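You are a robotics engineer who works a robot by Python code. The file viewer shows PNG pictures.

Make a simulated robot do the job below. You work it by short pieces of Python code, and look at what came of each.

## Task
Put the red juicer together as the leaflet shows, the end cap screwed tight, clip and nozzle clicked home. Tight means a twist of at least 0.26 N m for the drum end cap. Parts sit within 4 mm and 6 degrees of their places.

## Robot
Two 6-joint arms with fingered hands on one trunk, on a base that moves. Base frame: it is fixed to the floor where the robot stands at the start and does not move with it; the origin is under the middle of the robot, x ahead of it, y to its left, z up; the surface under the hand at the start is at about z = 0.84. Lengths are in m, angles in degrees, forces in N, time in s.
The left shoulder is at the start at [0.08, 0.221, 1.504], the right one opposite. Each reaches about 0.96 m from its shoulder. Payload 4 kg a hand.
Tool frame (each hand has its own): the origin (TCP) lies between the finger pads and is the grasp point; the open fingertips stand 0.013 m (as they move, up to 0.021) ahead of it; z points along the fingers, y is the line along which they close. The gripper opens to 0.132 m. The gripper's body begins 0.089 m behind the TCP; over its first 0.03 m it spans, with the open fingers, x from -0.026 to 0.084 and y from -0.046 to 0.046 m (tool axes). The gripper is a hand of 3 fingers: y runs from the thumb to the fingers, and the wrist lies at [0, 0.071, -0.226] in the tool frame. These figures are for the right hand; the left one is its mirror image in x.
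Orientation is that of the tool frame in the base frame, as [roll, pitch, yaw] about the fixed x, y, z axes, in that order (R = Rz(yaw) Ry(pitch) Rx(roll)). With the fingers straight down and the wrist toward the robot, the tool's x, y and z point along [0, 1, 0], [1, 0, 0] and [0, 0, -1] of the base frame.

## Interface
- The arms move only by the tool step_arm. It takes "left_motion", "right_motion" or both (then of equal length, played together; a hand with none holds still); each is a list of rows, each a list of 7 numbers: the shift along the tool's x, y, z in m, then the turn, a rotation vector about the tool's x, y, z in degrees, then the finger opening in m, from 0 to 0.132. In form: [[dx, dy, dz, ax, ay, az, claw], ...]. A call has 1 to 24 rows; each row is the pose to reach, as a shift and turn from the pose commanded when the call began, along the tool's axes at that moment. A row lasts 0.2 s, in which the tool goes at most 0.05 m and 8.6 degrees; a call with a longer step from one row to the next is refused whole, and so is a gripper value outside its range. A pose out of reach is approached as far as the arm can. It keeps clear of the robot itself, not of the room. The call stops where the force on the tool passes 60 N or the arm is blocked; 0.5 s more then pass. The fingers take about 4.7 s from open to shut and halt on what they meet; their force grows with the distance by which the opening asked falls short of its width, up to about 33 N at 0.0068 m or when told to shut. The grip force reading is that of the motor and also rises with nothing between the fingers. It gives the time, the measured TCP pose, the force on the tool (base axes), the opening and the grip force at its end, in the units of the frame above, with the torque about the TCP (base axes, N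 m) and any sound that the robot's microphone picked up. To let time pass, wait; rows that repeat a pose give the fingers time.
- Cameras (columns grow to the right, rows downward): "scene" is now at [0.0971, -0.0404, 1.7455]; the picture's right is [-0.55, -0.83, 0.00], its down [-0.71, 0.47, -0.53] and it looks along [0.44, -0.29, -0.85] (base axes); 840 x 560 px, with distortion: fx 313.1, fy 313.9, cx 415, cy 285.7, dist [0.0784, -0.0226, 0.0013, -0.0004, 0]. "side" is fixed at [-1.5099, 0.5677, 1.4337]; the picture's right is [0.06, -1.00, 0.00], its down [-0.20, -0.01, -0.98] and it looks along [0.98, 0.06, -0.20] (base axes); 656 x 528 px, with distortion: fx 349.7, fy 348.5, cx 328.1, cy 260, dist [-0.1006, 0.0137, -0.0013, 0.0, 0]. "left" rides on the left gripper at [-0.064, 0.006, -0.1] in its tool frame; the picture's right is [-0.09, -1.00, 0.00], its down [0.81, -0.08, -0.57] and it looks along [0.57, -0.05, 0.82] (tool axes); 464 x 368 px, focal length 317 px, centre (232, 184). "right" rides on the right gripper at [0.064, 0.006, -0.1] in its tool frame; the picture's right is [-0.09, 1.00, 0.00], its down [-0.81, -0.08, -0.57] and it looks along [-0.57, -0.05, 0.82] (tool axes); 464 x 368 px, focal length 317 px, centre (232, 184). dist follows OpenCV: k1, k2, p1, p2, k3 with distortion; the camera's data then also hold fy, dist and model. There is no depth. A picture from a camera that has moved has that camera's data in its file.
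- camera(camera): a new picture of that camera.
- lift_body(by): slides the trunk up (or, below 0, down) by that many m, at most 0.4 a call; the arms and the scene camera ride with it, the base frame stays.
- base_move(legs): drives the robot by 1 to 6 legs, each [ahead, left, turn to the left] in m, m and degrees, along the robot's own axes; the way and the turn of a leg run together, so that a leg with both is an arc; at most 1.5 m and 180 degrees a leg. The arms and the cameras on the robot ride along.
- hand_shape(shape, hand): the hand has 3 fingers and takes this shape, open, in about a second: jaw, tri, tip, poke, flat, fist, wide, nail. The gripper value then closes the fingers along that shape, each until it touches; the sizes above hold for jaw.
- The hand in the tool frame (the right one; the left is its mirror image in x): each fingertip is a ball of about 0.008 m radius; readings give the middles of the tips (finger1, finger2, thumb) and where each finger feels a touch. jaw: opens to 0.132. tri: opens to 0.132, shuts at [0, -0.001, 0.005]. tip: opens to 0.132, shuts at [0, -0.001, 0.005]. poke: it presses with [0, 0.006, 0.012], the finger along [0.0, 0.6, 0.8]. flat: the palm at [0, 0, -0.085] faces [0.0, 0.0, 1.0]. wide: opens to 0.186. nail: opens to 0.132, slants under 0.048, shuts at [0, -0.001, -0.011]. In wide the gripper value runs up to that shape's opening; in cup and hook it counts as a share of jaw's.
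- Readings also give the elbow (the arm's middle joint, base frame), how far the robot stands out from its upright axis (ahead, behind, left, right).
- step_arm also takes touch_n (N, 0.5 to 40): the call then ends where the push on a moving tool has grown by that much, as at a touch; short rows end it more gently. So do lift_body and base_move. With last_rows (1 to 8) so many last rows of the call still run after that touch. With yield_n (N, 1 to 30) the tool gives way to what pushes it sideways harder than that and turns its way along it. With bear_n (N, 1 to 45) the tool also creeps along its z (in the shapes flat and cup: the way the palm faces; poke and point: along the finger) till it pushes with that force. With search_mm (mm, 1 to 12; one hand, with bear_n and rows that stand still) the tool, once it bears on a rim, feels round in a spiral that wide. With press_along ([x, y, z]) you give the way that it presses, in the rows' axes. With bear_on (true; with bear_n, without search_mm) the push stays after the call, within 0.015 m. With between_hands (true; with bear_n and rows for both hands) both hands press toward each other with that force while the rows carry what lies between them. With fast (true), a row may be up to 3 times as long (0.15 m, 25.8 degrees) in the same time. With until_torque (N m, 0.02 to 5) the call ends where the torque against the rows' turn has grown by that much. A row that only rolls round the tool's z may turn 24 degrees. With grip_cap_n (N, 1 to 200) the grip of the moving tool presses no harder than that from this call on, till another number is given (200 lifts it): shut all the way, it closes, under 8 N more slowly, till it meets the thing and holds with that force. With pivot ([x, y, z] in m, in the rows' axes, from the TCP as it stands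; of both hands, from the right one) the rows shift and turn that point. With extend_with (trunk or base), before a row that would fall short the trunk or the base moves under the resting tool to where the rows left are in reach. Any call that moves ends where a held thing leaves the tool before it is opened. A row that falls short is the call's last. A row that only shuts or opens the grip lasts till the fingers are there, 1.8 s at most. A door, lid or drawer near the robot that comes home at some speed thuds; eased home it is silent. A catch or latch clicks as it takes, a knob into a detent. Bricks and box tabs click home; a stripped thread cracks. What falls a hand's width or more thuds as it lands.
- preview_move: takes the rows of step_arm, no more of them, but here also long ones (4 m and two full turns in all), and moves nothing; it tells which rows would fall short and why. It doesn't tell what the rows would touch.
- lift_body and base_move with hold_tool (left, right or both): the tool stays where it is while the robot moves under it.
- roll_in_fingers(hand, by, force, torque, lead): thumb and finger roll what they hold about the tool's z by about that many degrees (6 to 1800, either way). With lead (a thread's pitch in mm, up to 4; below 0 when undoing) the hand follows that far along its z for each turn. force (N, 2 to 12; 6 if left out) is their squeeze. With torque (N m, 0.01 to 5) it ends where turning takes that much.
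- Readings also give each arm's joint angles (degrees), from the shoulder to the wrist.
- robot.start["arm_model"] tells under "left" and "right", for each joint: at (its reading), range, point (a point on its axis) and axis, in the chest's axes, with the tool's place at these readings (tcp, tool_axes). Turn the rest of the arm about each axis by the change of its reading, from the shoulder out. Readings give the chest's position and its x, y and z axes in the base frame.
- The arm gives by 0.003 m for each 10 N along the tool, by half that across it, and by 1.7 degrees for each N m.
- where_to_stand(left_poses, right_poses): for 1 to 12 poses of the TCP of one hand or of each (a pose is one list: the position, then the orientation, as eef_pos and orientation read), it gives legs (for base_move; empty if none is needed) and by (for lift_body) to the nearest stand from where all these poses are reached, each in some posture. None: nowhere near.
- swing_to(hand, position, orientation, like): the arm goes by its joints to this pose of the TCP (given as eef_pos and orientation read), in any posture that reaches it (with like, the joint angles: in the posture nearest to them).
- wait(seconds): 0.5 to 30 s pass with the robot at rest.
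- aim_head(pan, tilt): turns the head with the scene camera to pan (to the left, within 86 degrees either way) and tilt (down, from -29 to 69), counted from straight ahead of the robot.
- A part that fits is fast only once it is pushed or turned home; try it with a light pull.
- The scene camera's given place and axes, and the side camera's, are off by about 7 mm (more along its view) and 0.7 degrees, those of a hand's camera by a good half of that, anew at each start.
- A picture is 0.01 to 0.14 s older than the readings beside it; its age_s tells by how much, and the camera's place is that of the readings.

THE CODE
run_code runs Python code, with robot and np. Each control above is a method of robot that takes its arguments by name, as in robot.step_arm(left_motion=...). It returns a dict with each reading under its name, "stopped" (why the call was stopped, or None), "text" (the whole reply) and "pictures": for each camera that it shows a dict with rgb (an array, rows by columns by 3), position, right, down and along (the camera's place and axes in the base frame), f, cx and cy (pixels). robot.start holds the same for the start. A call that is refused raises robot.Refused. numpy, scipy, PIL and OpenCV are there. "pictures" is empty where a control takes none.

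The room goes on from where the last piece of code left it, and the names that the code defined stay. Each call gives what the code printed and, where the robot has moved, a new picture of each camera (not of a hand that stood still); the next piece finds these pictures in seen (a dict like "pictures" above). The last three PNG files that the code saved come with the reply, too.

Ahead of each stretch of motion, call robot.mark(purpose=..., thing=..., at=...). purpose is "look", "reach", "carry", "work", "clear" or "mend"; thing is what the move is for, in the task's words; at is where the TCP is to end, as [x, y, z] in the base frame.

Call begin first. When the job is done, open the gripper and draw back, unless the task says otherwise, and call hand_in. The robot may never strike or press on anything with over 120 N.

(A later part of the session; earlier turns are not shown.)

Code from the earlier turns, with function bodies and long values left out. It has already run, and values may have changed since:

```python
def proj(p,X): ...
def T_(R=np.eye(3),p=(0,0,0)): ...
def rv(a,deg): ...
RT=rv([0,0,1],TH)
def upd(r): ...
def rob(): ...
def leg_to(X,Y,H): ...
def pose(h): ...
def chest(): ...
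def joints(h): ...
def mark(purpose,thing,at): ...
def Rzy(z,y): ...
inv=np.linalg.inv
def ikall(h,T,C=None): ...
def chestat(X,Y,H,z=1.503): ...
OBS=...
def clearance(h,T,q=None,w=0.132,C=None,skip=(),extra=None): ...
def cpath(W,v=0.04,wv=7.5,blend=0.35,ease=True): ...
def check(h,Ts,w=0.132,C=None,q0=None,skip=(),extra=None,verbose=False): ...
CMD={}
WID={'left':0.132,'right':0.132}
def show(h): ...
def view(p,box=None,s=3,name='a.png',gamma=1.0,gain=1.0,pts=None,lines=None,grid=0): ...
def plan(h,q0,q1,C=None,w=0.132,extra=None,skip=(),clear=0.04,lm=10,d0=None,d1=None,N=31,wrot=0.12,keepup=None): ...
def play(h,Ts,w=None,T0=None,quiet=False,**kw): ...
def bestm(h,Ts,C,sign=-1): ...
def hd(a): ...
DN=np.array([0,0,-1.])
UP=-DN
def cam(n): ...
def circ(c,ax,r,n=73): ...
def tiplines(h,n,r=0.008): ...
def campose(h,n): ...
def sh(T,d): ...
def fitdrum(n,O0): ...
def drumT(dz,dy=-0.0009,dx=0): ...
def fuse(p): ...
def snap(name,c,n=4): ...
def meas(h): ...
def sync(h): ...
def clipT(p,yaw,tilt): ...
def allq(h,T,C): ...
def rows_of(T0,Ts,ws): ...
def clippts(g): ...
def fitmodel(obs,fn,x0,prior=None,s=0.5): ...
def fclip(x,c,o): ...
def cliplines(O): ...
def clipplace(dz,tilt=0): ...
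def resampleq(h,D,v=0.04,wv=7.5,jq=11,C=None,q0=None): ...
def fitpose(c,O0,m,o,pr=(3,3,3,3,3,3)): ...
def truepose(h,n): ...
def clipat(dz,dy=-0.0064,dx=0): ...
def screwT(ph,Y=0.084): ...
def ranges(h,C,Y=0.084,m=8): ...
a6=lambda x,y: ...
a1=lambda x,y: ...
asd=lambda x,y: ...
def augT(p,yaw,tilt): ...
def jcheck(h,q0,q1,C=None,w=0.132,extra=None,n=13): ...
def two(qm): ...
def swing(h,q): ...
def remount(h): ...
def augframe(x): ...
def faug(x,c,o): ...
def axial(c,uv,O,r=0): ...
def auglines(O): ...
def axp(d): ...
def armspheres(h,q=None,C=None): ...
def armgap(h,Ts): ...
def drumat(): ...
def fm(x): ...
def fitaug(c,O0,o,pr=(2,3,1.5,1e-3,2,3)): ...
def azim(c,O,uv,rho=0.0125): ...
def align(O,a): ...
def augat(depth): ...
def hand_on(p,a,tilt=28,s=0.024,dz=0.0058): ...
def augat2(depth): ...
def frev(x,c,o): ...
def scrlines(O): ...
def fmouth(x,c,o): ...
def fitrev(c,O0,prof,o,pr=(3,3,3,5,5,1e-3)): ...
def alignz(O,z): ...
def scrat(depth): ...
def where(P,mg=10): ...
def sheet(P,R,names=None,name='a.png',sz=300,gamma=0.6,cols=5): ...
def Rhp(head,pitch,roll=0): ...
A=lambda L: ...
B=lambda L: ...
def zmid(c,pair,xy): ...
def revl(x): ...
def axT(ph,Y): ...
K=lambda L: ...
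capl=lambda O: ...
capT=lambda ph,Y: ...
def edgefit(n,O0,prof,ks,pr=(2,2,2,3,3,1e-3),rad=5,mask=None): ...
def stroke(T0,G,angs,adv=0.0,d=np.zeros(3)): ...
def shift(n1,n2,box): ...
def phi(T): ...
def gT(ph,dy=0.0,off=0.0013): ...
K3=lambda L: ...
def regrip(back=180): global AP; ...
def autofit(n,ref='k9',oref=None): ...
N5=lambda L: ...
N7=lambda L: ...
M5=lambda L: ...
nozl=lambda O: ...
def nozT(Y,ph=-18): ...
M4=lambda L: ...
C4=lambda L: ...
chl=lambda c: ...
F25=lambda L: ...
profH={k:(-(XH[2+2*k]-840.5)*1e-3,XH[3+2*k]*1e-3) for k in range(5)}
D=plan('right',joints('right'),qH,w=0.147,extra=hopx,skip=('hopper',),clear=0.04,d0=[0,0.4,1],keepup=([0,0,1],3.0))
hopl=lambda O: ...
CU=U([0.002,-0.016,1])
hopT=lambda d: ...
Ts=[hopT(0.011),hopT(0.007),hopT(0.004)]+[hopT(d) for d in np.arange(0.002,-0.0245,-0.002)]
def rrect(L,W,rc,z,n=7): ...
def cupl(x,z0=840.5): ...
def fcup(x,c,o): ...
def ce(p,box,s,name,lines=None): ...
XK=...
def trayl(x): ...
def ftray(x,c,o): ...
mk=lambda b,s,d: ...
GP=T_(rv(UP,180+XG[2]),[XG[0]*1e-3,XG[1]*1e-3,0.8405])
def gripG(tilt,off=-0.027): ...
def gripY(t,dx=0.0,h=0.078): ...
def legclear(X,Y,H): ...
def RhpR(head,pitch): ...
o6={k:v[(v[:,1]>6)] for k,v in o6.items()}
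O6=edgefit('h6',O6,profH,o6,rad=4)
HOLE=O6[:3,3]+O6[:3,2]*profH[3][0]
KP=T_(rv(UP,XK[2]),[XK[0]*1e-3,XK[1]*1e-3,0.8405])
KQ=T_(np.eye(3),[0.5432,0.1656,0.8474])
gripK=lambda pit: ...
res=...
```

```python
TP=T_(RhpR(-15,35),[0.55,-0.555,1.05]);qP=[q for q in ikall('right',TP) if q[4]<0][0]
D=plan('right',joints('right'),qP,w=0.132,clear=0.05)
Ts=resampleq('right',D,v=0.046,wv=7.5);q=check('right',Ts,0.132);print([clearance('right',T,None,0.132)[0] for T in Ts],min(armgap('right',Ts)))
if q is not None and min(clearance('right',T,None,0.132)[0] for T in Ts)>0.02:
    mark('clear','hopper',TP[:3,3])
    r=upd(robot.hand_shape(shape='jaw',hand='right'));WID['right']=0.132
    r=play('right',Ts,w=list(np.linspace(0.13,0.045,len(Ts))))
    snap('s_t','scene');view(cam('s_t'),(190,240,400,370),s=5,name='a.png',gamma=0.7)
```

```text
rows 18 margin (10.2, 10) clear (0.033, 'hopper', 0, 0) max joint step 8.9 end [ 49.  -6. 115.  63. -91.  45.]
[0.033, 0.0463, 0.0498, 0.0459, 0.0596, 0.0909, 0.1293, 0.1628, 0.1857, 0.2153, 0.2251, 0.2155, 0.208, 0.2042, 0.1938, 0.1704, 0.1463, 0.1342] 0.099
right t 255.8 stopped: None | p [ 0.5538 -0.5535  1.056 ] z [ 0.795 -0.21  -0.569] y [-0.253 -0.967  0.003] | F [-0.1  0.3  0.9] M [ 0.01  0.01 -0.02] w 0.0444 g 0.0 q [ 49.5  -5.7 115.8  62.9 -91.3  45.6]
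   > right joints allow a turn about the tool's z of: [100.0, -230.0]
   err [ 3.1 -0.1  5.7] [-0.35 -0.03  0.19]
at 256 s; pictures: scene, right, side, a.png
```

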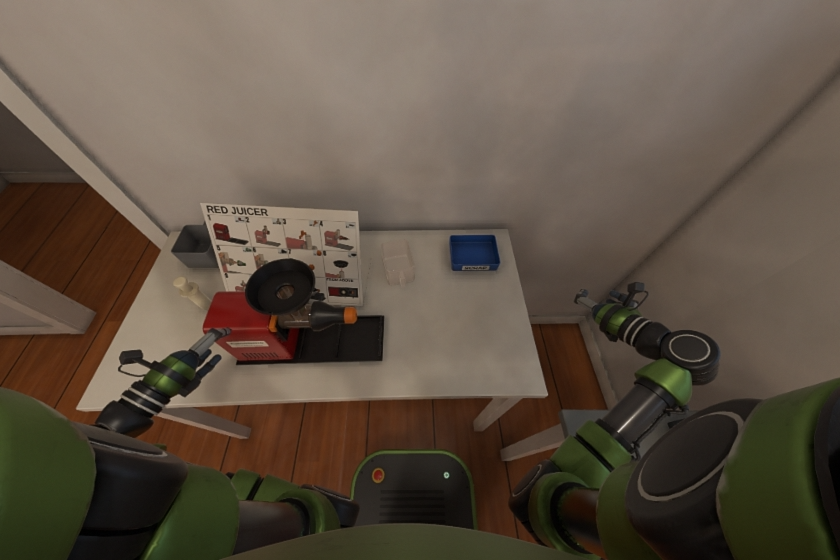

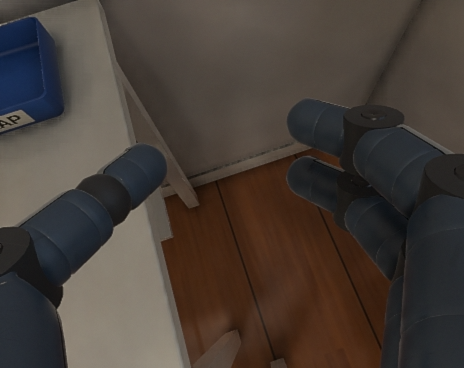

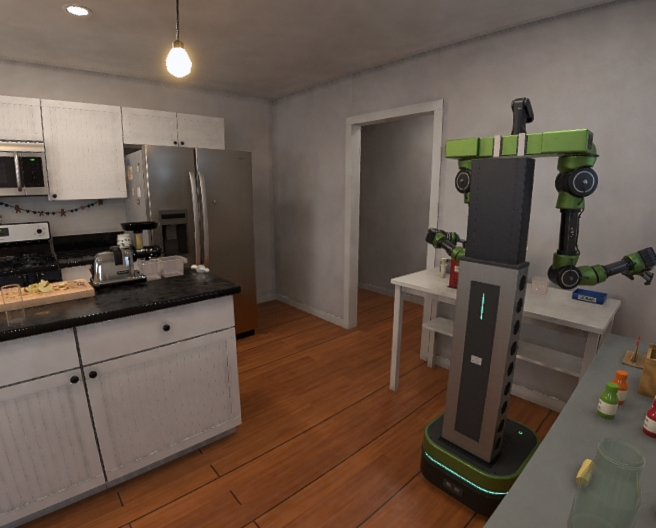

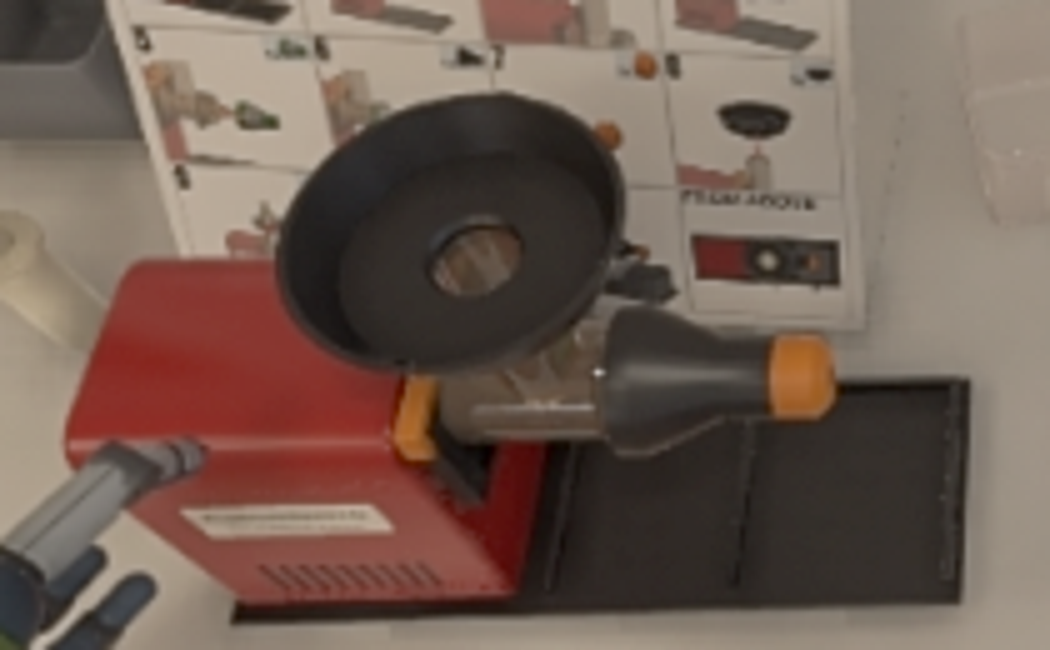

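```python
mark('reach','pusher',[0.666,0.537,0.95])
r=upd(robot.base_move(legs=[leg_to(0.0,0.37,0)]));CMD.clear();show('left');print(rob(),chest()[:3,3],pose('right')[:3,3])
snap('s_u','scene');snap('u0','left');snap('v0','right')
print(where([0.666,0.537,0.905])[-4:])
for n,nm in (('g9','a.png'),('u0','b.png')):
    uv=proj(cam(n),[0.666,0.537,0.905])[0].round().astype(int);b=(uv[0]-60,uv[1]-60,uv[0]+60,uv[1]+60);print(n,b);view(cam(n),b,s=8,name=nm,gamma=1.0)
```

```text
Traceback (most recent call last):
  File "code164", line 2, in <module>
    r=upd(robot.base_move(legs=[leg_to(0.0,0.37,0)]));CMD.clear();show('left');print(rob(),chest()[:3,3],pose('right')[:3,3])
                                ~~~~~~^^^^^^^^^^^^
  File "code5", line 8, in leg_to
    c=rob();dh=H-c[2];d=rv([0,0,1],-c[2]-dh/2)@np.array([X-c[0],Y-c[1],0]);t=np.radians(dh)/2
  File "code5", line 6, in rob
    x,y,hd=ST['r']['robot x, y, heading'];p=b2t([x,y,0]);return np.array([p[0],p[1],hd-TH])
                                                                ~~~~~~~~^^^^^^^^^^^^^^^^^^^
ValueError: setting an array element with a sequence. The requested array has an inhomogeneous shape after 1 dimensions. The detected shape was (3,) + inhomogeneous part.
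at 256 s; pictures: none, as the robot has not moved
```

```python
TH=float(np.degrees(np.arctan2(RT[1,0],RT[0,0])));print(TH,rob())
import types
mine=set('L K A B O C D TP TG TA TB TU GP GQ KP KQ CH CP HP NP SP SA AA AP GC GN GH CU XC XH XN XG XK XT V ps pts res c o q n a b g m ks mk ax off ss tp ends shift where sheet phi stroke'.split())
for nm,f in list(globals().items()):
    if isinstance(f,types.FunctionType) and f.__code__.co_filename.startswith('code'):
        def names(co): return set(co.co_names)|set().union(*[names(k) for k in co.co_consts if isinstance(k,types.CodeType)] or [set()])
        u=names(f.__code__)&mine
        if u: print(nm,f.__code__.co_filename,u)
```

```text
-44.3 [ 0.0678 -0.0906 -1.2   ]
cliplines code42 {'XC'}
clipat code49 {'GC'}
two code60 {'C'}
fm code77 {'c'}
sheet code97 {'where'}
capT code117 {'GC'}
gT code121 {'AA', 'AP'}
regrip code124 {'phi', 'AP'}
nozT code138 {'SA', 'SP', 'GN'}
hopT code149 {'CH', 'GH', 'CU'}
at 256 s; pictures: none, as the robot has not moved
```

```python
mark('reach','pusher',[0.666,0.537,0.95])
lg=leg_to(0.0,0.37,0);print(lg)
r=upd(robot.base_move(legs=[lg]));CMD.clear();show('left');print(rob(),chest()[:3,3],pose('right')[:3,3])
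snap('s_u','scene');snap('u0','left');snap('v0','right')
print(where([0.666,0.537,0.905])[-4:]);BX={}
for n,nm in (('g9','a.png'),('u0','b.png')):
    uv=proj(cam(n),[0.666,0.537,0.905])[0].round().astype(int);BX[n]=(uv[0]-60,uv[1]-60,uv[0]+60,uv[1]+60);print(n,BX[n]);view(cam(n),BX[n],s=8,name=nm,gamma=1.0)
```

```text
[-0.07259124750107199, 0.45991074746739974, 1.2000000000000028]
left t 259.1 stopped: None | p [0.3595 0.7715 1.0797] z [ 0.747 -0.054 -0.663] y [-0.521  0.572 -0.634] | F [-0.  -0.1  0.3] M [ 0.01 -0.06 -0.02] w 0.0485 g 0.1 q [ 72.6 -18.8 127.4  86.8 -98.2  84.4]
[-0.0007  0.3651 -0.1   ] [0.0005 0.3626 1.4783] [ 0.4945 -0.0871  1.0558]
[('s_s', array([192., 294.]), np.float64(0.942)), ('s_t', array([192., 294.]), np.float64(0.944)), ('s_u', array([357., 272.]), np.float64(0.989)), ('u0', array([337., 129.]), np.float64(0.498))]
g9 (np.int64(285), np.int64(1), np.int64(405), np.int64(121))
u0 (np.int64(277), np.int64(69), np.int64(397), np.int64(189))
at 259 s; pictures: scene, right, left, side, a.png, b.png
```

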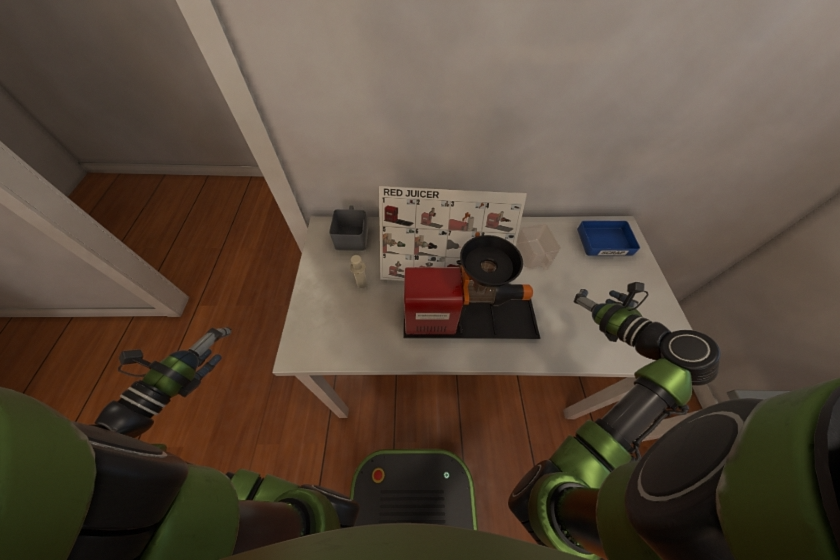

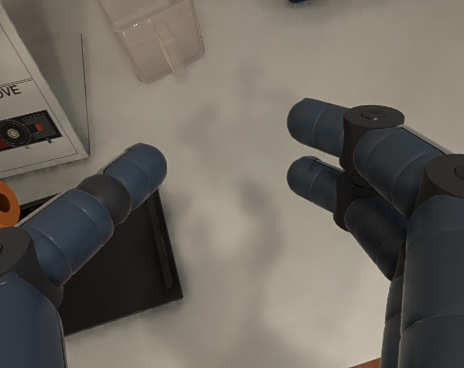

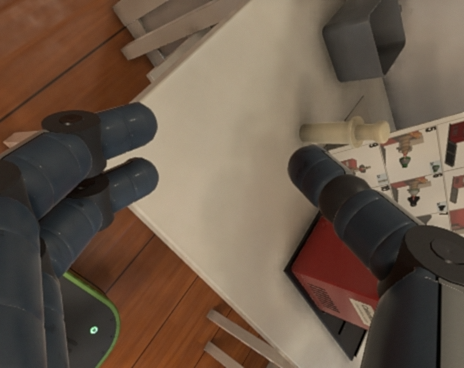

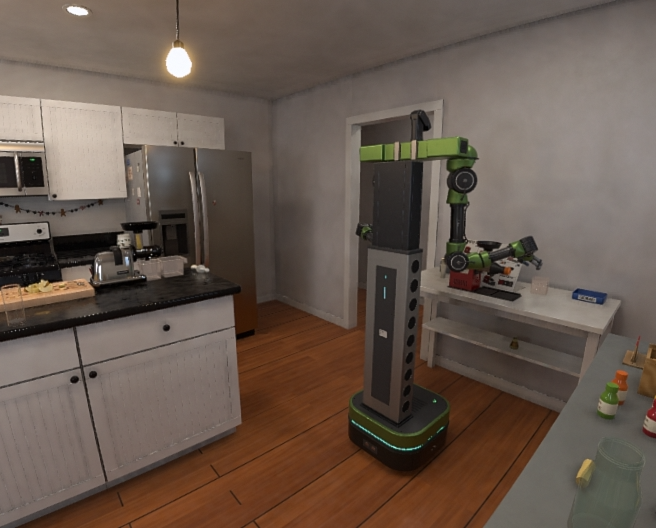

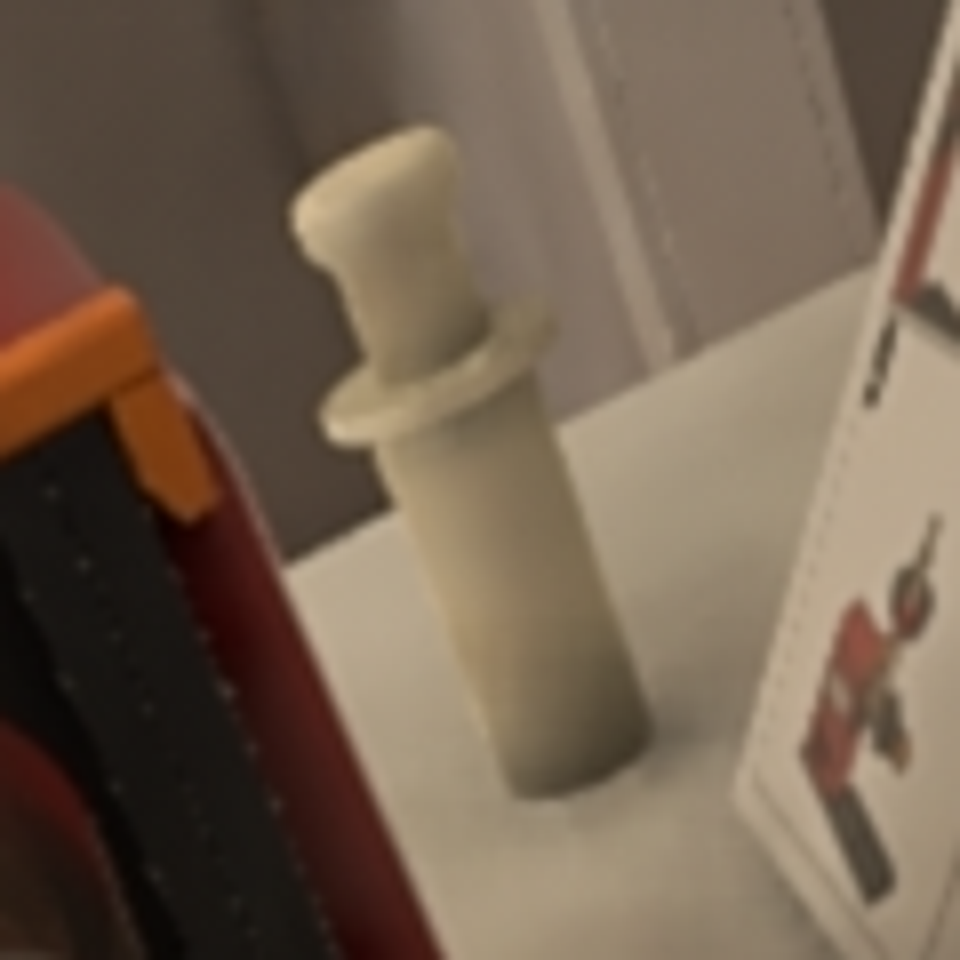

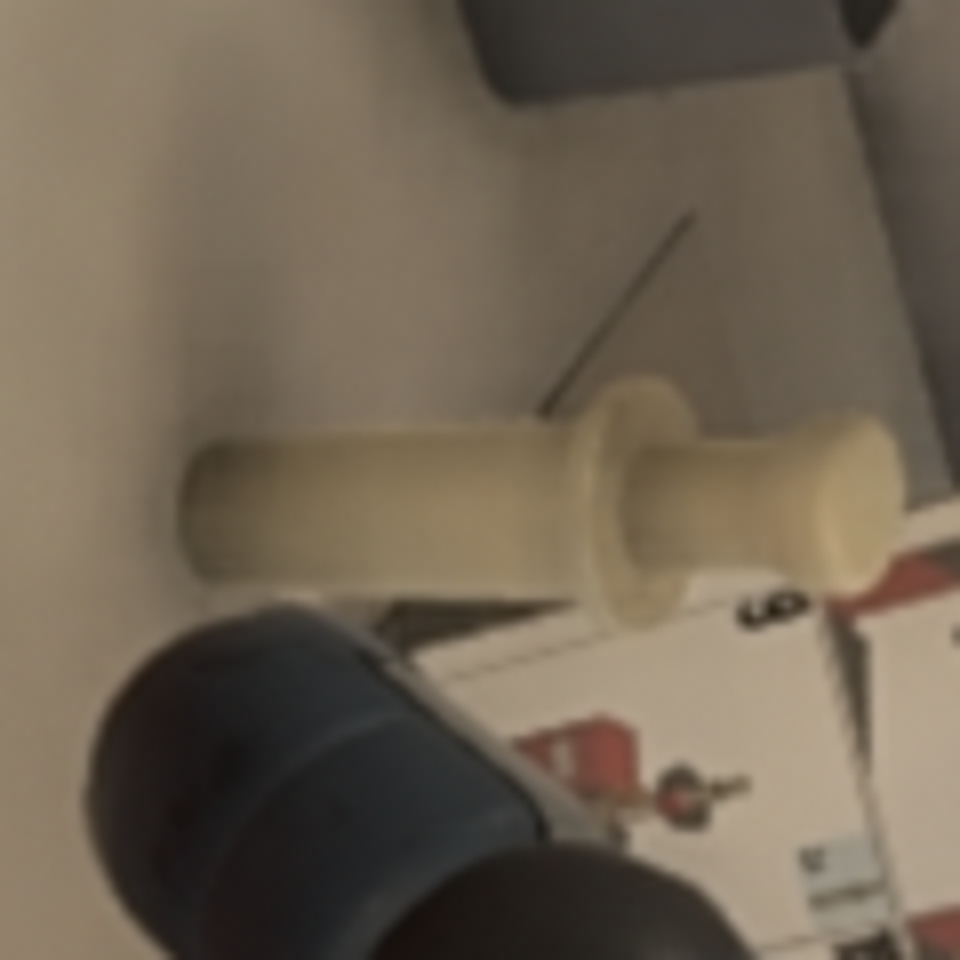

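```python
obsP={'g9':mk(BX['g9'],8,{0:[(512,790),(545,799),(600,783),(645,752),(655,728)],1:[(335,443),(370,443),(450,420),(520,380),(553,335)],2:[(320,412),(345,375),(540,302)],3:[(385,383),(430,375),(475,348),(490,325)],4:[(335,280),(455,215)],5:[(291,215),(455,150)],6:[(310,185),(370,148),(425,126)]}),
'u0':mk(BX['u0'],8,{0:[(215,438),(190,460),(177,515),(190,568),(215,586)],1:[(610,385),(580,430),(567,500),(580,580),(615,625)],2:[(650,376),(690,405),(593,500),(645,630),(685,590)],3:[(650,447),(620,505),(645,570)],4:[(770,437),(770,570)],5:[(845,412),(840,593)],6:[(905,490),(890,435),(885,570)]})}
XP=fitmodel(obsP,frev,[666,537,840.5,15,921,24,926,24,926,12,950,12,960,15,966,13],lambda x:np.array([(x[2]-840.5)/0.4,(x[5]-x[7])/0.2,(x[6]-x[8])/0.2,(x[9]-x[11])/0.3,(x[10]-951)/2,(x[12]-961)/2]))
for n in obsP: print(zmid(cam(n),obsP[n][4],XP[:2]*1e-3),zmid(cam(n),obsP[n][5],XP[:2]*1e-3))
view(cam('u0'),BX['u0'],s=6,name='a.png',lines=revl(XP))
ce(cam('v0'),(100,0,220,95),9,'b.png',cupl(XK))
```

```text
[665.51 530.8  840.34  16.43 931.01  23.21 936.35  23.24 936.4   12.1  959.68  12.25 973.81  17.07 982.39  13.95] 
+- [0.84 1.05 0.38 0.5  0.66 0.37 0.61 0.35 0.61 0.39 0.91 0.37 0.89 0.78 1.18 1.91] max res px 3.8 nz 0.3
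[[959.8  12.7]
 [960.4  12.2]] [[975.5  16.2]
 [971.7  15.9]]
[[958.8  11.8]
 [960.1  12. ]] [[972.   15.7]
 [973.   16. ]]
at 259 s; pictures: a.png, b.png
```

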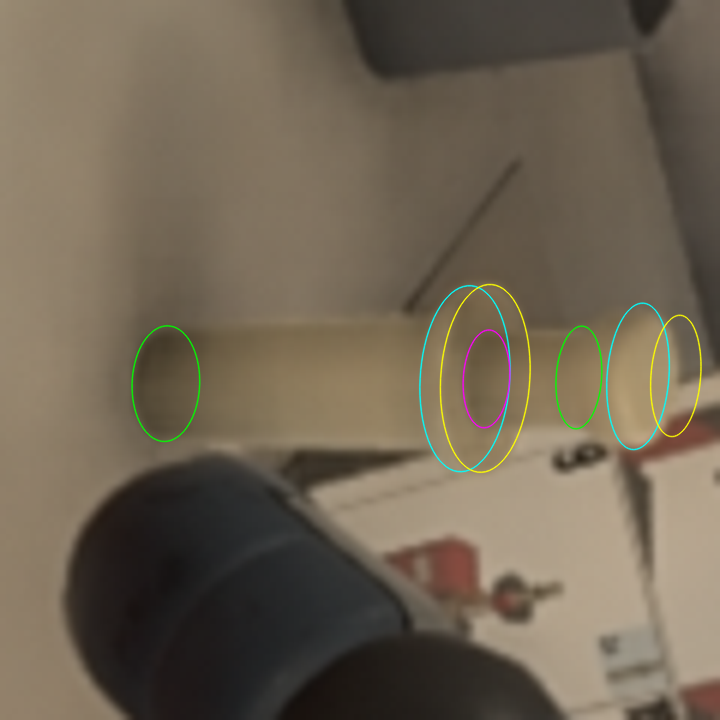

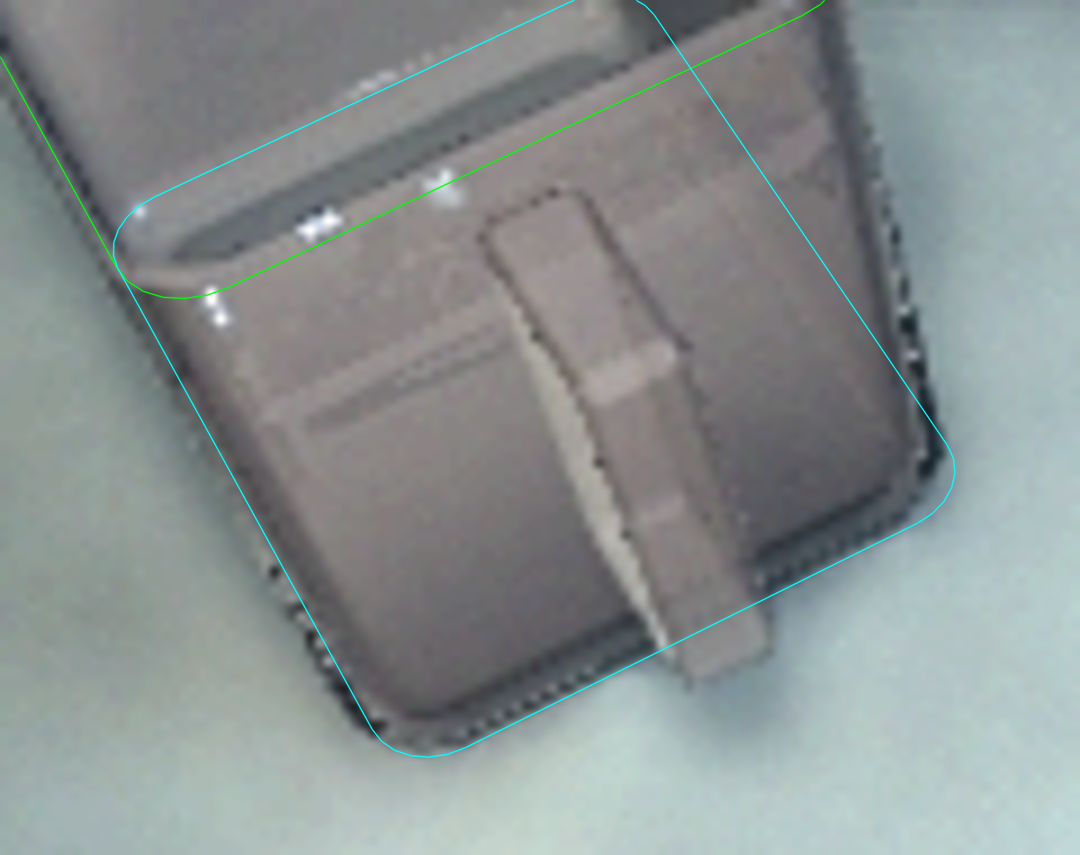

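```python
XP[14:16]=[978,13.5];PP=np.r_[XP[:2]*1e-3,0.8405];OBS['pusher']=([0.642,0.507,0.84],[0.69,0.555,0.98])
for cz in (1.48,1.53,1.58):
    C=chestat(0.0,0.363,0,cz)
    print(cz,'pick',[(y,bestm('left',[T_(Rzy(DN,hd(y)),PP+[0,0,h]) for h in (0.115,0.17)],C,-1)) for y in range(90,161,15)])
    print('    put',[(y,bestm('left',[T_(Rzy(DN,hd(y)),[0.5437,0.18,z]) for z in (1.143,1.25)]+[T_(Rzy(DN,hd(y)),[0.56,0.25,1.29])],C,-1)) for y in range(60,131,10)])
```

```text
1.48 pick [(90, 14.0), (105, 21.8), (120, 29.3), (135, 34.8), (150, 19.5)]
    put [(60, -10.2), (70, -6.2), (80, -2.6), (90, 0.5), (100, 3.1), (110, 5.2), (120, 6.3), (130, -1.2)]
1.53 pick [(90, 20.1), (105, 27.9), (120, 35.1), (135, 38.5), (150, 22.2)]
    put [(60, -7.2), (70, -2.9), (80, 1.0), (90, 4.5), (100, 7.5), (110, 9.9), (120, 7.7), (130, -0.5)]
1.58 pick [(90, 4.6), (105, 15.7), (120, 23.2), (135, 28.6), (150, 25.3)]
    put [(60, -3.7), (70, 0.9), (80, 5.2), (90, 9.0), (100, 12.4), (110, 15.2), (120, 9.1), (130, 0.2)]
at 259 s; pictures: none, as the robot has not moved
```

```python
mark('reach','pusher',PP+[0,0,0.116])
upd(robot.lift_body(by=0.07));CMD.clear()
TA=T_(Rzy(DN,hd(115)),PP+[0,0,0.168]);qA=[q for q in ikall('left',TA) if q[4]<0][0]
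D=plan('left',joints('left'),qA,w=0.055,clear=0.05,d1=DN)
Ts=resampleq('left',D,v=0.04,wv=7.5);q=check('left',Ts,0.055);cl=[clearance('left',T,None,0.055)[:2] for T in Ts];print(cl)
if q is not None and min(c_[0] for c_ in cl)>0.012:
    r=play('left',Ts,w=0.052)
    snap('u1','left');print(proj(cam('u1'),PP+[0,0,0.09]));bU=(160,0,300,170);view(cam('u1'),bU,s=6,name='a.png',gamma=1.2)
    view(cam('u1'),bU,s=4,name='b.png',gamma=1.2,lines=revl(XP))
```

```text
rows 13 margin (15.6, 1) clear (0.0131, 'leaf2', 5, 12) max joint step 10.2 end [  1.  29.  66.  37. -79. 112.]
[(0.2652, 'table'), (0.2504, 'table'), (0.2384, 'table'), (0.2302, 'table'), (0.2197, 'pusher'), (0.1842, 'pusher'), (0.1497, 'pusher'), (0.116, 'pusher'), (0.0876, 'pusher'), (0.0711, 'pusher'), (0.0566, 'pusher'), (0.0268, 'leaf2'), (0.0131, 'leaf2')]
left t 263.8 stopped: None | p [0.6668 0.5308 1.0097] z [ 0.005 -0.006 -1.   ] y [-0.424  0.906 -0.007] | F [0.  0.1 0.2] M [-0.03  0.04  0.  ] w 0.0505 g 0.1 q [  1.2  28.2  68.   37.  -79.4 112.3]
   > left joints allow a turn about the tool's z of: [90.0, -50.0]
   err [0.2 1.  0.8] [-0.13  0.02  0.12]
[[223.4367  96.7273]]
at 264 s; pictures: scene, right, left, side, a.png, b.png
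```

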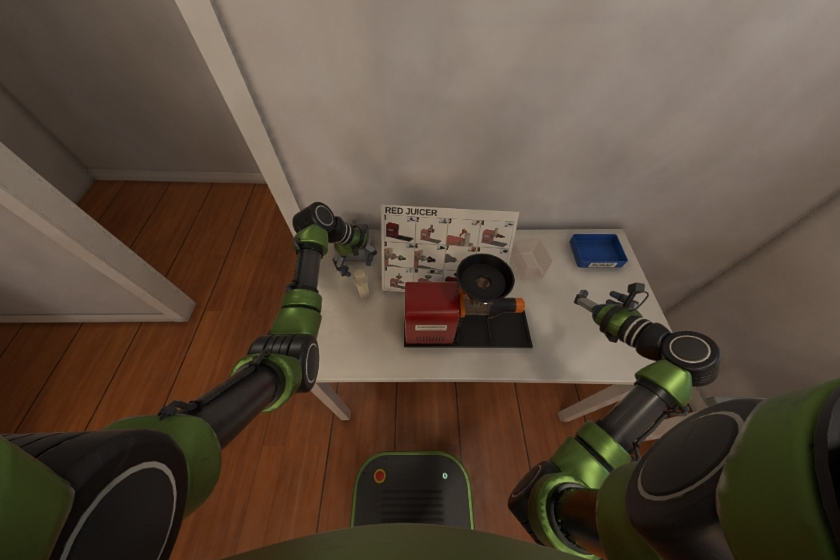

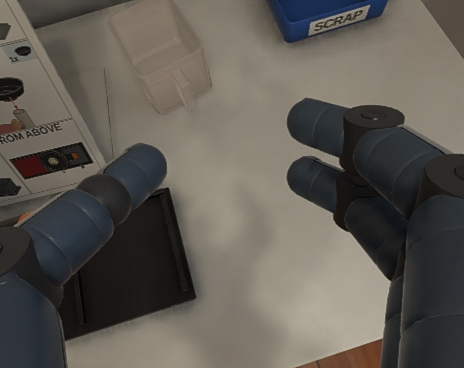

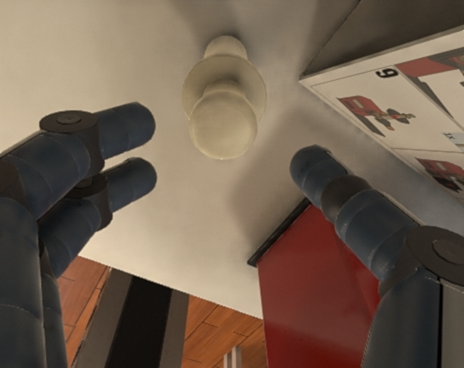

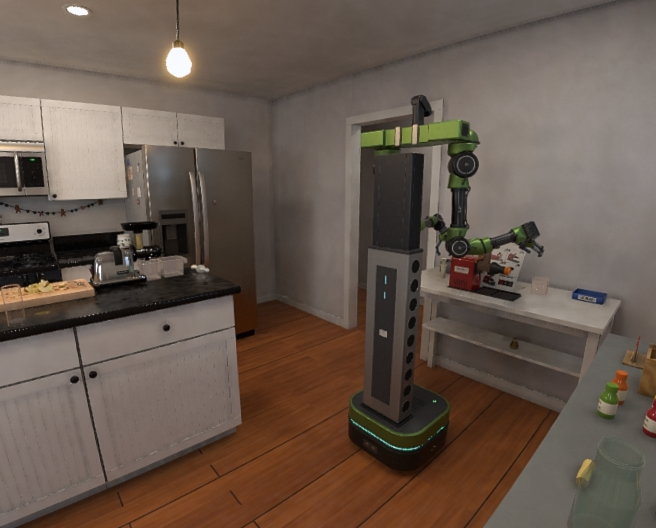

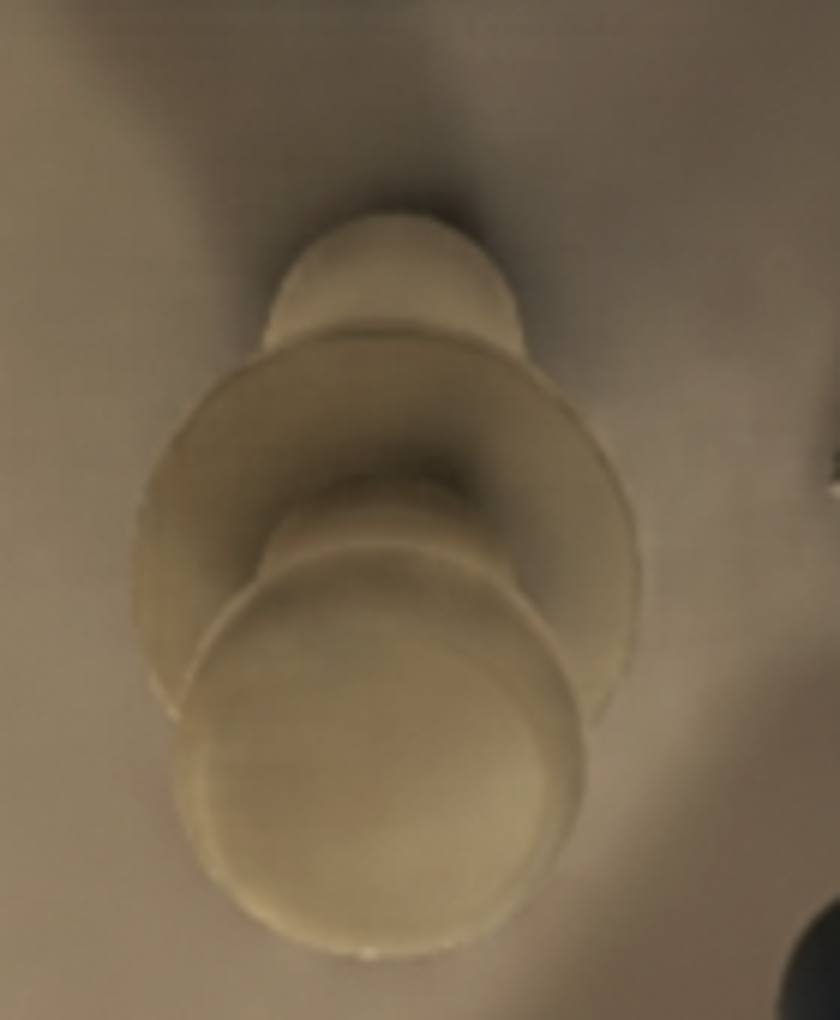

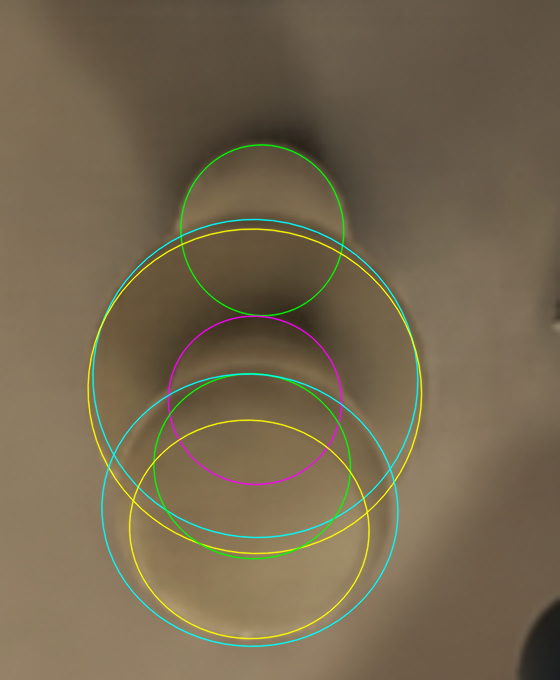

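```python
oP1=mk(bU,6,{0:[(395,211),(330,230),(285,280),(460,230),(508,285)],2:[(385,334),(270,362),(175,445),(132,580),(160,690),(500,362),(597,445),(642,580),(612,700)],3:[(385,478),(310,500),(460,500)],5:[(380,540),(280,568),(205,650),(174,770),(225,895),(380,960),(535,890),(587,770),(555,650),(480,568)]})
obsP['u1']=oP1
for n in ('g9','u0'): obsP[n].pop(6,None)
XP=fitmodel(obsP,frev,XP[:14],lambda x:np.array([(x[2]-840.5)/0.4,(x[5]-x[7])/0.2,(x[6]-x[8])/0.2,(x[9]-x[11])/0.3,(x[10]-960)/1,(x[12]-973)/1]))
profP={k:(-(XP[2+2*k]-840.5)*1e-3,XP[3+2*k]*1e-3) for k in range(6)};pusl=lambda O:[circ(O[:3,3]+O[:3,2]*a,O[:3,2],b) for a,b in profP.values()]
O=edgefit('u1',T_(Rzy(DN,hd(115)),np.r_[XP[:2]*1e-3,0.8405]),profP,{k:oP1[k] for k in (0,2,5)},pr=(3,3,0.5,1e-3,1e-3,1e-3),rad=1);PP=O[:3,3].copy();print(PP)
CMD['left']=T0=campose('left','u1');TG=T_(Rzy(DN,hd(115)),PP+[0,0,0.116])@T_(np.eye(3),[0,-0.002,0])
Ts=cpath([T0,sh(TG,[0,0,0.03]),TG],v=0.014)
r=play('left',Ts,w=list(np.linspace(0.05,0.038,len(Ts))),touch_n=4)
if not r['bad']:
    snap('u2','left');view(cam('u2'),(130,0,330,260),s=4,name='a.png',gamma=1.1,lines=pusl(O)+tiplines('left','u2'));print((inv(campose('left','u2'))@O)[:3,3])
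```

```text
[666.04 530.62 840.48  16.63 931.25  23.41 936.82  23.49 936.88  11.55 960.07  11.89 972.75  16.66] 
+- [0.49 0.5  0.36 0.24 0.55 0.23 0.51 0.13 0.52 0.19 0.8  0.3  0.51 0.15] max res px 2.2 nz 0.25
[-0.35 -0.03  0.19 -0.    0.    0.  ] [ 0.8  0.6 -0.6  0.7  0.1 -0.2 -0.  -0.1 -0.2  0.3 -0.2 -0.4 -0.3 -0.3 -2.3 -0.2  2.2  1.2 -0.6 -1.5  0.4  1.4  2.  -1.4]
[0.6664 0.5307 0.8403]
left t 266.4 stopped: None | p [0.6678 0.5315 0.9566] z [ 0.004  0.004 -1.   ] y [-0.426  0.905  0.002] | F [ 0.1 -0.3 -0.3] M [ 0.02  0.01 -0.01] w 0.0386 g 0.0 q [  1.   29.3  57.5  37.8 -72.1 106.7]
   > left joints allow a turn about the tool's z of: [50.0, -50.0]
   err [0.5 2.6 0.3] [ 0.22 -0.23  0.2 ]
[0.0017 0.0004 0.1159]
at 266 s; pictures: scene, left, side, a.png
```

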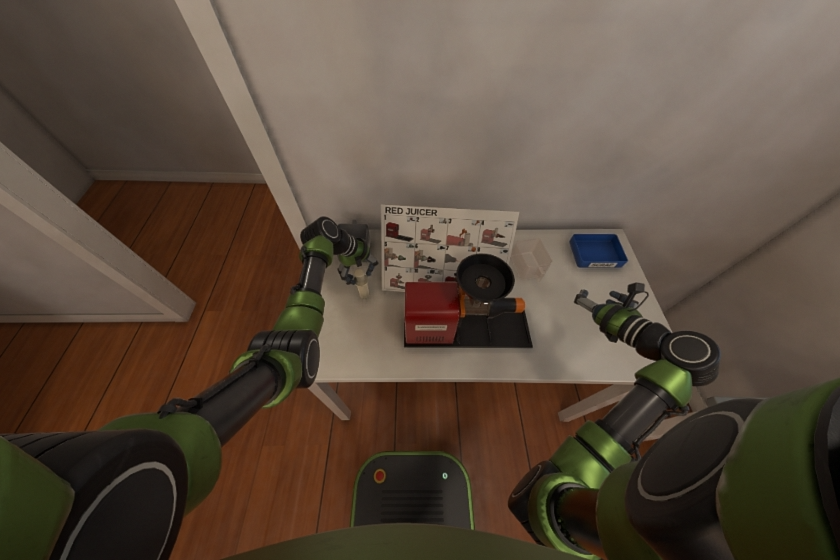

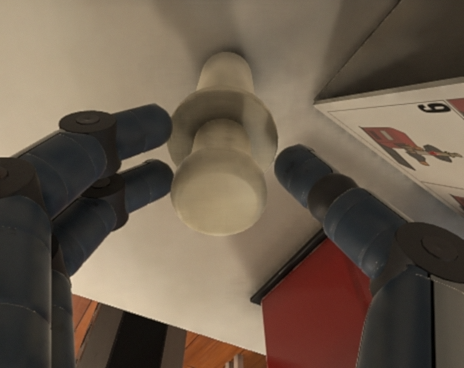

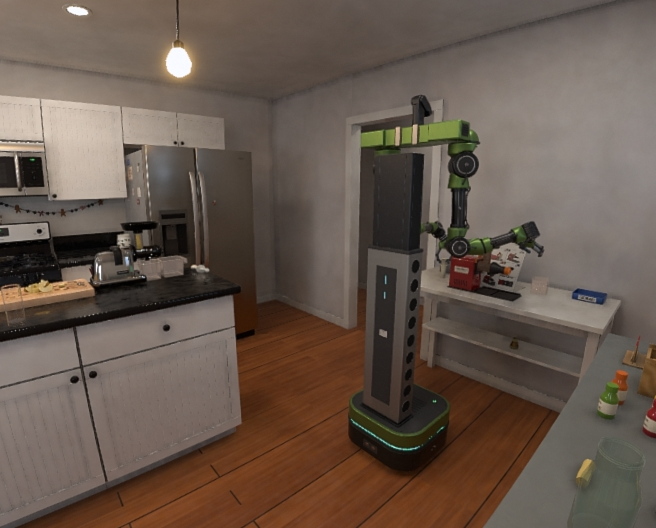

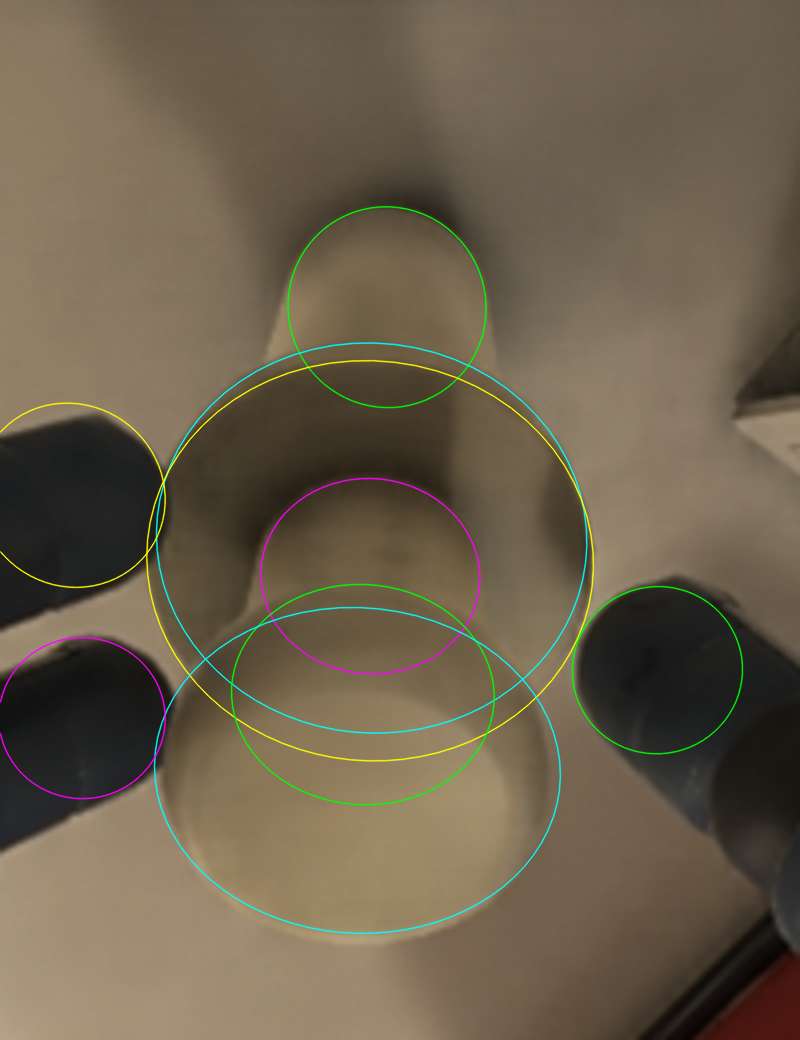

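```python
CMD['left']=T0=campose('left','u2');T1=T0@T_(np.eye(3),[0.0014,-0.0014,0])
r=play('left',[T1,T1,T1],w=[0.032,0.012,0.012],grip_cap_n=10)
snap('u3','left');view(cam('u3'),(130,0,330,260),s=4,name='a.png',gamma=1.1,lines=pusl(O))
pusx=[[0,0,z,0.018] for z in (0.04,0.07,0.098)]+[[0,0,0.022,0.024]]
T2=sh(T1,[-0.005,0,0.04]);T3=T_(Rzy(DN,hd(110)),[0.549,0.215,1.278]);T4=T_(Rzy(DN,hd(110)),[0.5437,0.18,1.255])
W=[T1,T_(Rzy(DN,hd(114)),[0.64,0.50,1.14]),T_(Rzy(DN,hd(112)),[0.58,0.34,1.285]),T_(Rzy(DN,hd(110)),[0.5437,0.18,1.285]),T4]
Ts=cpath(W,v=0.032,blend=0.45);q=check('left',Ts,0.025,skip=('pusher',),extra=pusx,verbose=True);print(armgap('left',Ts)[-1])
```

```text
left t 268.1 stopped: None | p [0.6675 0.5297 0.9562] z [ 0.004  0.004 -1.   ] y [-0.426  0.905  0.002] | F [ 0.4 -0.6  0.8] M [-0.01  0.02  0.04] w 0.0185 g 9.2 q [  0.9  29.1  57.8  37.8 -72.1 106.8]
   > left_mean force: [0.5, 0.3, -0.08]
   > left_touch: [[-0.0074, 0.0118, 0.0054], [0.0078, 0.0121, 0.0052], [-0.0001, -0.0097, 0.0033]]
   > right_mean force: [-0.37, 0.21, -0.2]
   > left joints allow a turn about the tool's z of: [50.0, -50.0]
   err [0.4 1.  0. ] [-0.06 -0.09  0.07]
0 [0.6649 0.5264 0.9712] [  1.  29.  60.  38. -73. 108.] (0.0149, 'leaf2', 8)
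1 [0.6605 0.5217 1.0011] [  0.  28.  67.  37. -78. 112.] (0.0166, 'leaf2', 5)
2 [0.656  0.517  1.0311] [ -0.  27.  73.  36. -82. 116.] (0.0194, 'leaf1', 21)
3 [0.6516 0.5121 1.0611] [ -1.  27.  78.  36. -86. 119.] (0.0283, 'leaf1', 21)
4 [0.6465 0.5049 1.0904] [ -2.  27.  83.  35. -90. 122.] (0.0433, 'leaf2', 20)
5 [0.6406 0.4941 1.1184] [ -3.  28.  87.  35. -93. 125.] (0.0444, 'leaf2', 21)
6 [0.6338 0.4796 1.1445] [ -4.  28.  90.  35. -96. 129.] (0.0534, 'leaf2', 21)
7 [0.6264 0.4624 1.1688] [ -6.  29.  94.  34. -98. 132.] (0.069, 'motor', 21)
8 [0.6186 0.4427 1.1909] [  -8.   30.   96.   34. -100.  136.] (0.0611, 'motor', 21)
9 [0.6105 0.4213 1.2113] [ -11.   31.   98.   33. -102.  139.] (0.0621, 'motor', 21)
10 [0.6023 0.3991 1.2307] [ -13.   32.  100.   32. -103.  142.] (0.0729, 'motor', 21)
11 [0.594  0.3756 1.2486] [ -16.   34.  101.   31. -104.  145.] (0.0896, 'motor', 21)
12 [0.5858 0.3501 1.2635] [ -19.   35.  101.   30. -105.  148.] (0.0819, 'hopper', 21)
13 [0.5777 0.3231 1.2754] [ -22.   37.  101.   29. -105.  150.] (0.0605, 'hopper', 21)
14 [0.57   0.2943 1.2826] [ -26.   38.  100.   27. -105.  152.] (0.0413, 'hopper', 21)
15 [0.5629 0.2647 1.285 ] [ -29.   39.   98.   25. -103.  153.] (0.0285, 'hopper', 21)
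16 [0.5561 0.2348 1.2848] [ -32.   40.   96.   24. -101.  155.] (0.0268, 'hopper', 21)
17 [0.5494 0.2049 1.2826] [-35.  41.  93.  22. -99. 156.] (0.0246, 'hopper', 21)
18 [0.5437 0.18   1.2703] [-37.  41.  91.  20. -96. 156.] (0.0123, 'hopper', 21)
19 [0.5437 0.18   1.255 ] [-37.  40.  90.  20. -94. 155.] (-0.003, 'hopper', 21)
rows 20 margin (9.8, 13) clear (-0.003, 'hopper', 21, 19) max joint step 7.1 end [-37.  40.  90.  20. -94. 155.]
0.221
at 268 s; pictures: scene, left, side, a.png
```

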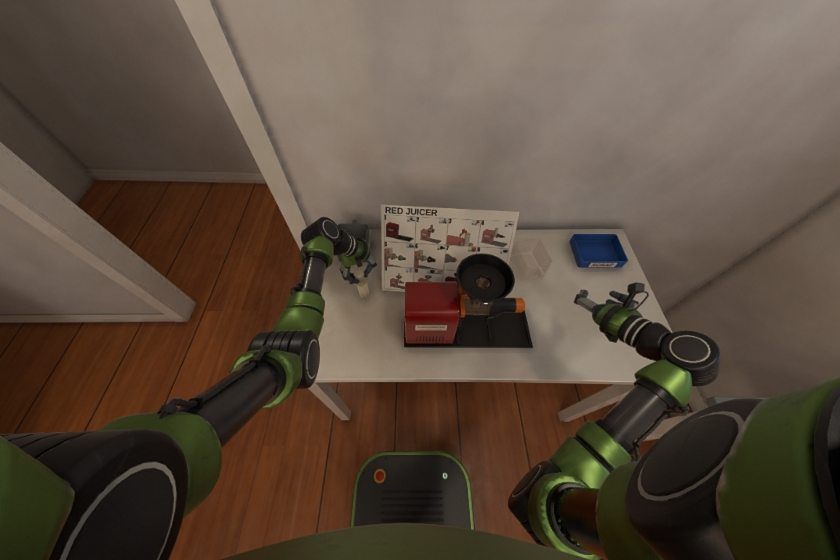

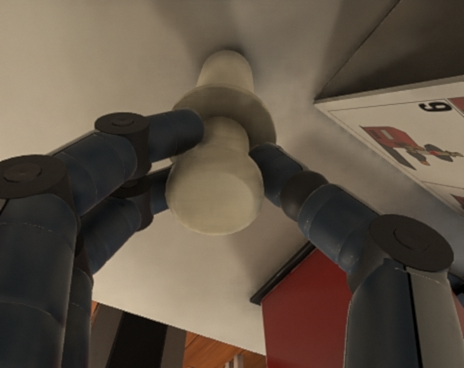

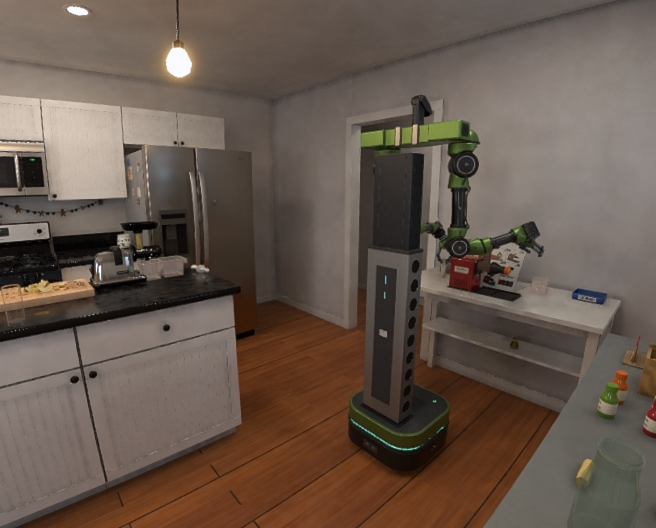

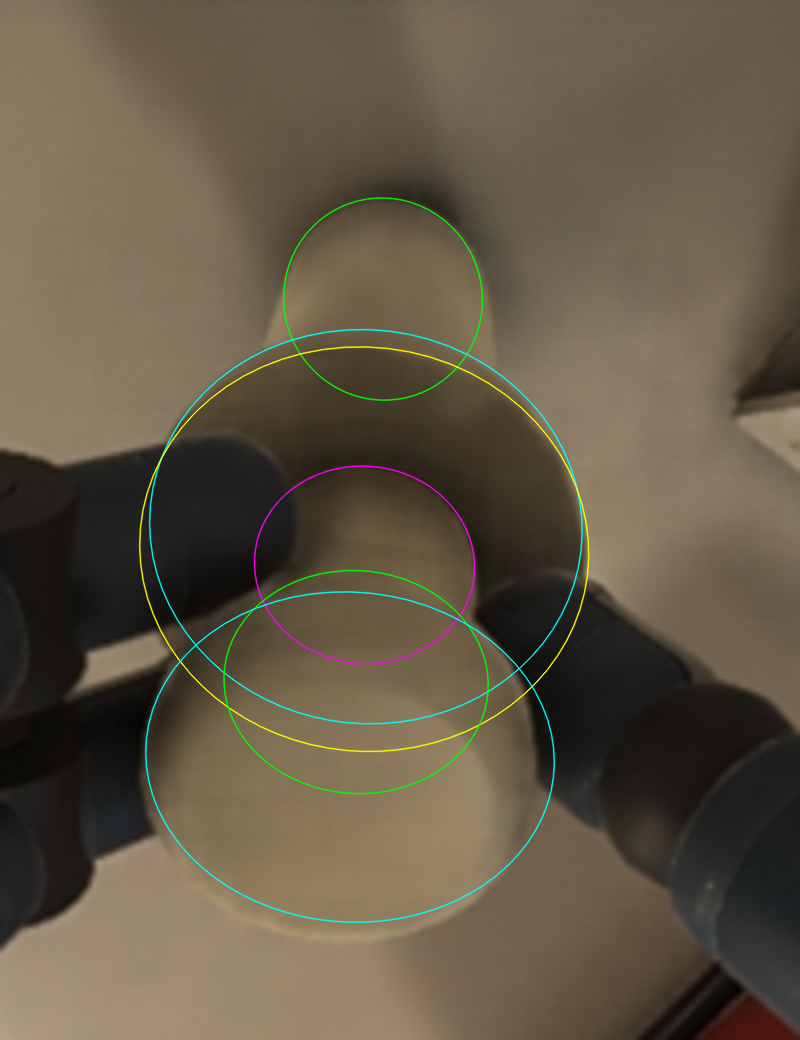

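```python
mark('carry','pusher',[0.5437,0.18,1.145]);r=play('left',Ts)
snap('u4','left');snap('s_v','scene');Tc=campose('left','u4');O=Tc@T_(np.eye(3),[0,0.001,0.116])
view(cam('u4'),(80,0,380,250),s=3.5,name='a.png',gamma=0.7,lines=hopl(O6)[:3])
view(cam('u4'),(160,20,300,250),s=5,name='b.png',gamma=1.2)
view(cam('s_v'),(440,200,540,310),s=8,name='c.png',gamma=0.7,lines=pusl(O)[:3]+hopl(O6)[2:3])
```

```text
left t 272.6 stopped: None | p [0.5438 0.1804 1.2578] z [-0.001 -0.006 -1.   ] y [-0.342  0.94  -0.005] | F [-0.4 -0.1 -0.6] M [-0.01  0.02  0.  ] w 0.0184 g 9.7 q [-37.3  40.   91.5  20.7 -95.7 156.1]
   > left_touch: [[-0.0081, 0.0107, 0.005], [0.0082, 0.0109, 0.0049], [-0.0005, -0.0105, 0.0038]]
   > left joints allow a turn about the tool's z of: [50.0, -20.0]
   err [0.1 0.4 2.8] [-0.35  0.09  0.  ]
at 273 s; pictures: scene, left, side, a.png, b.png, c.png
```

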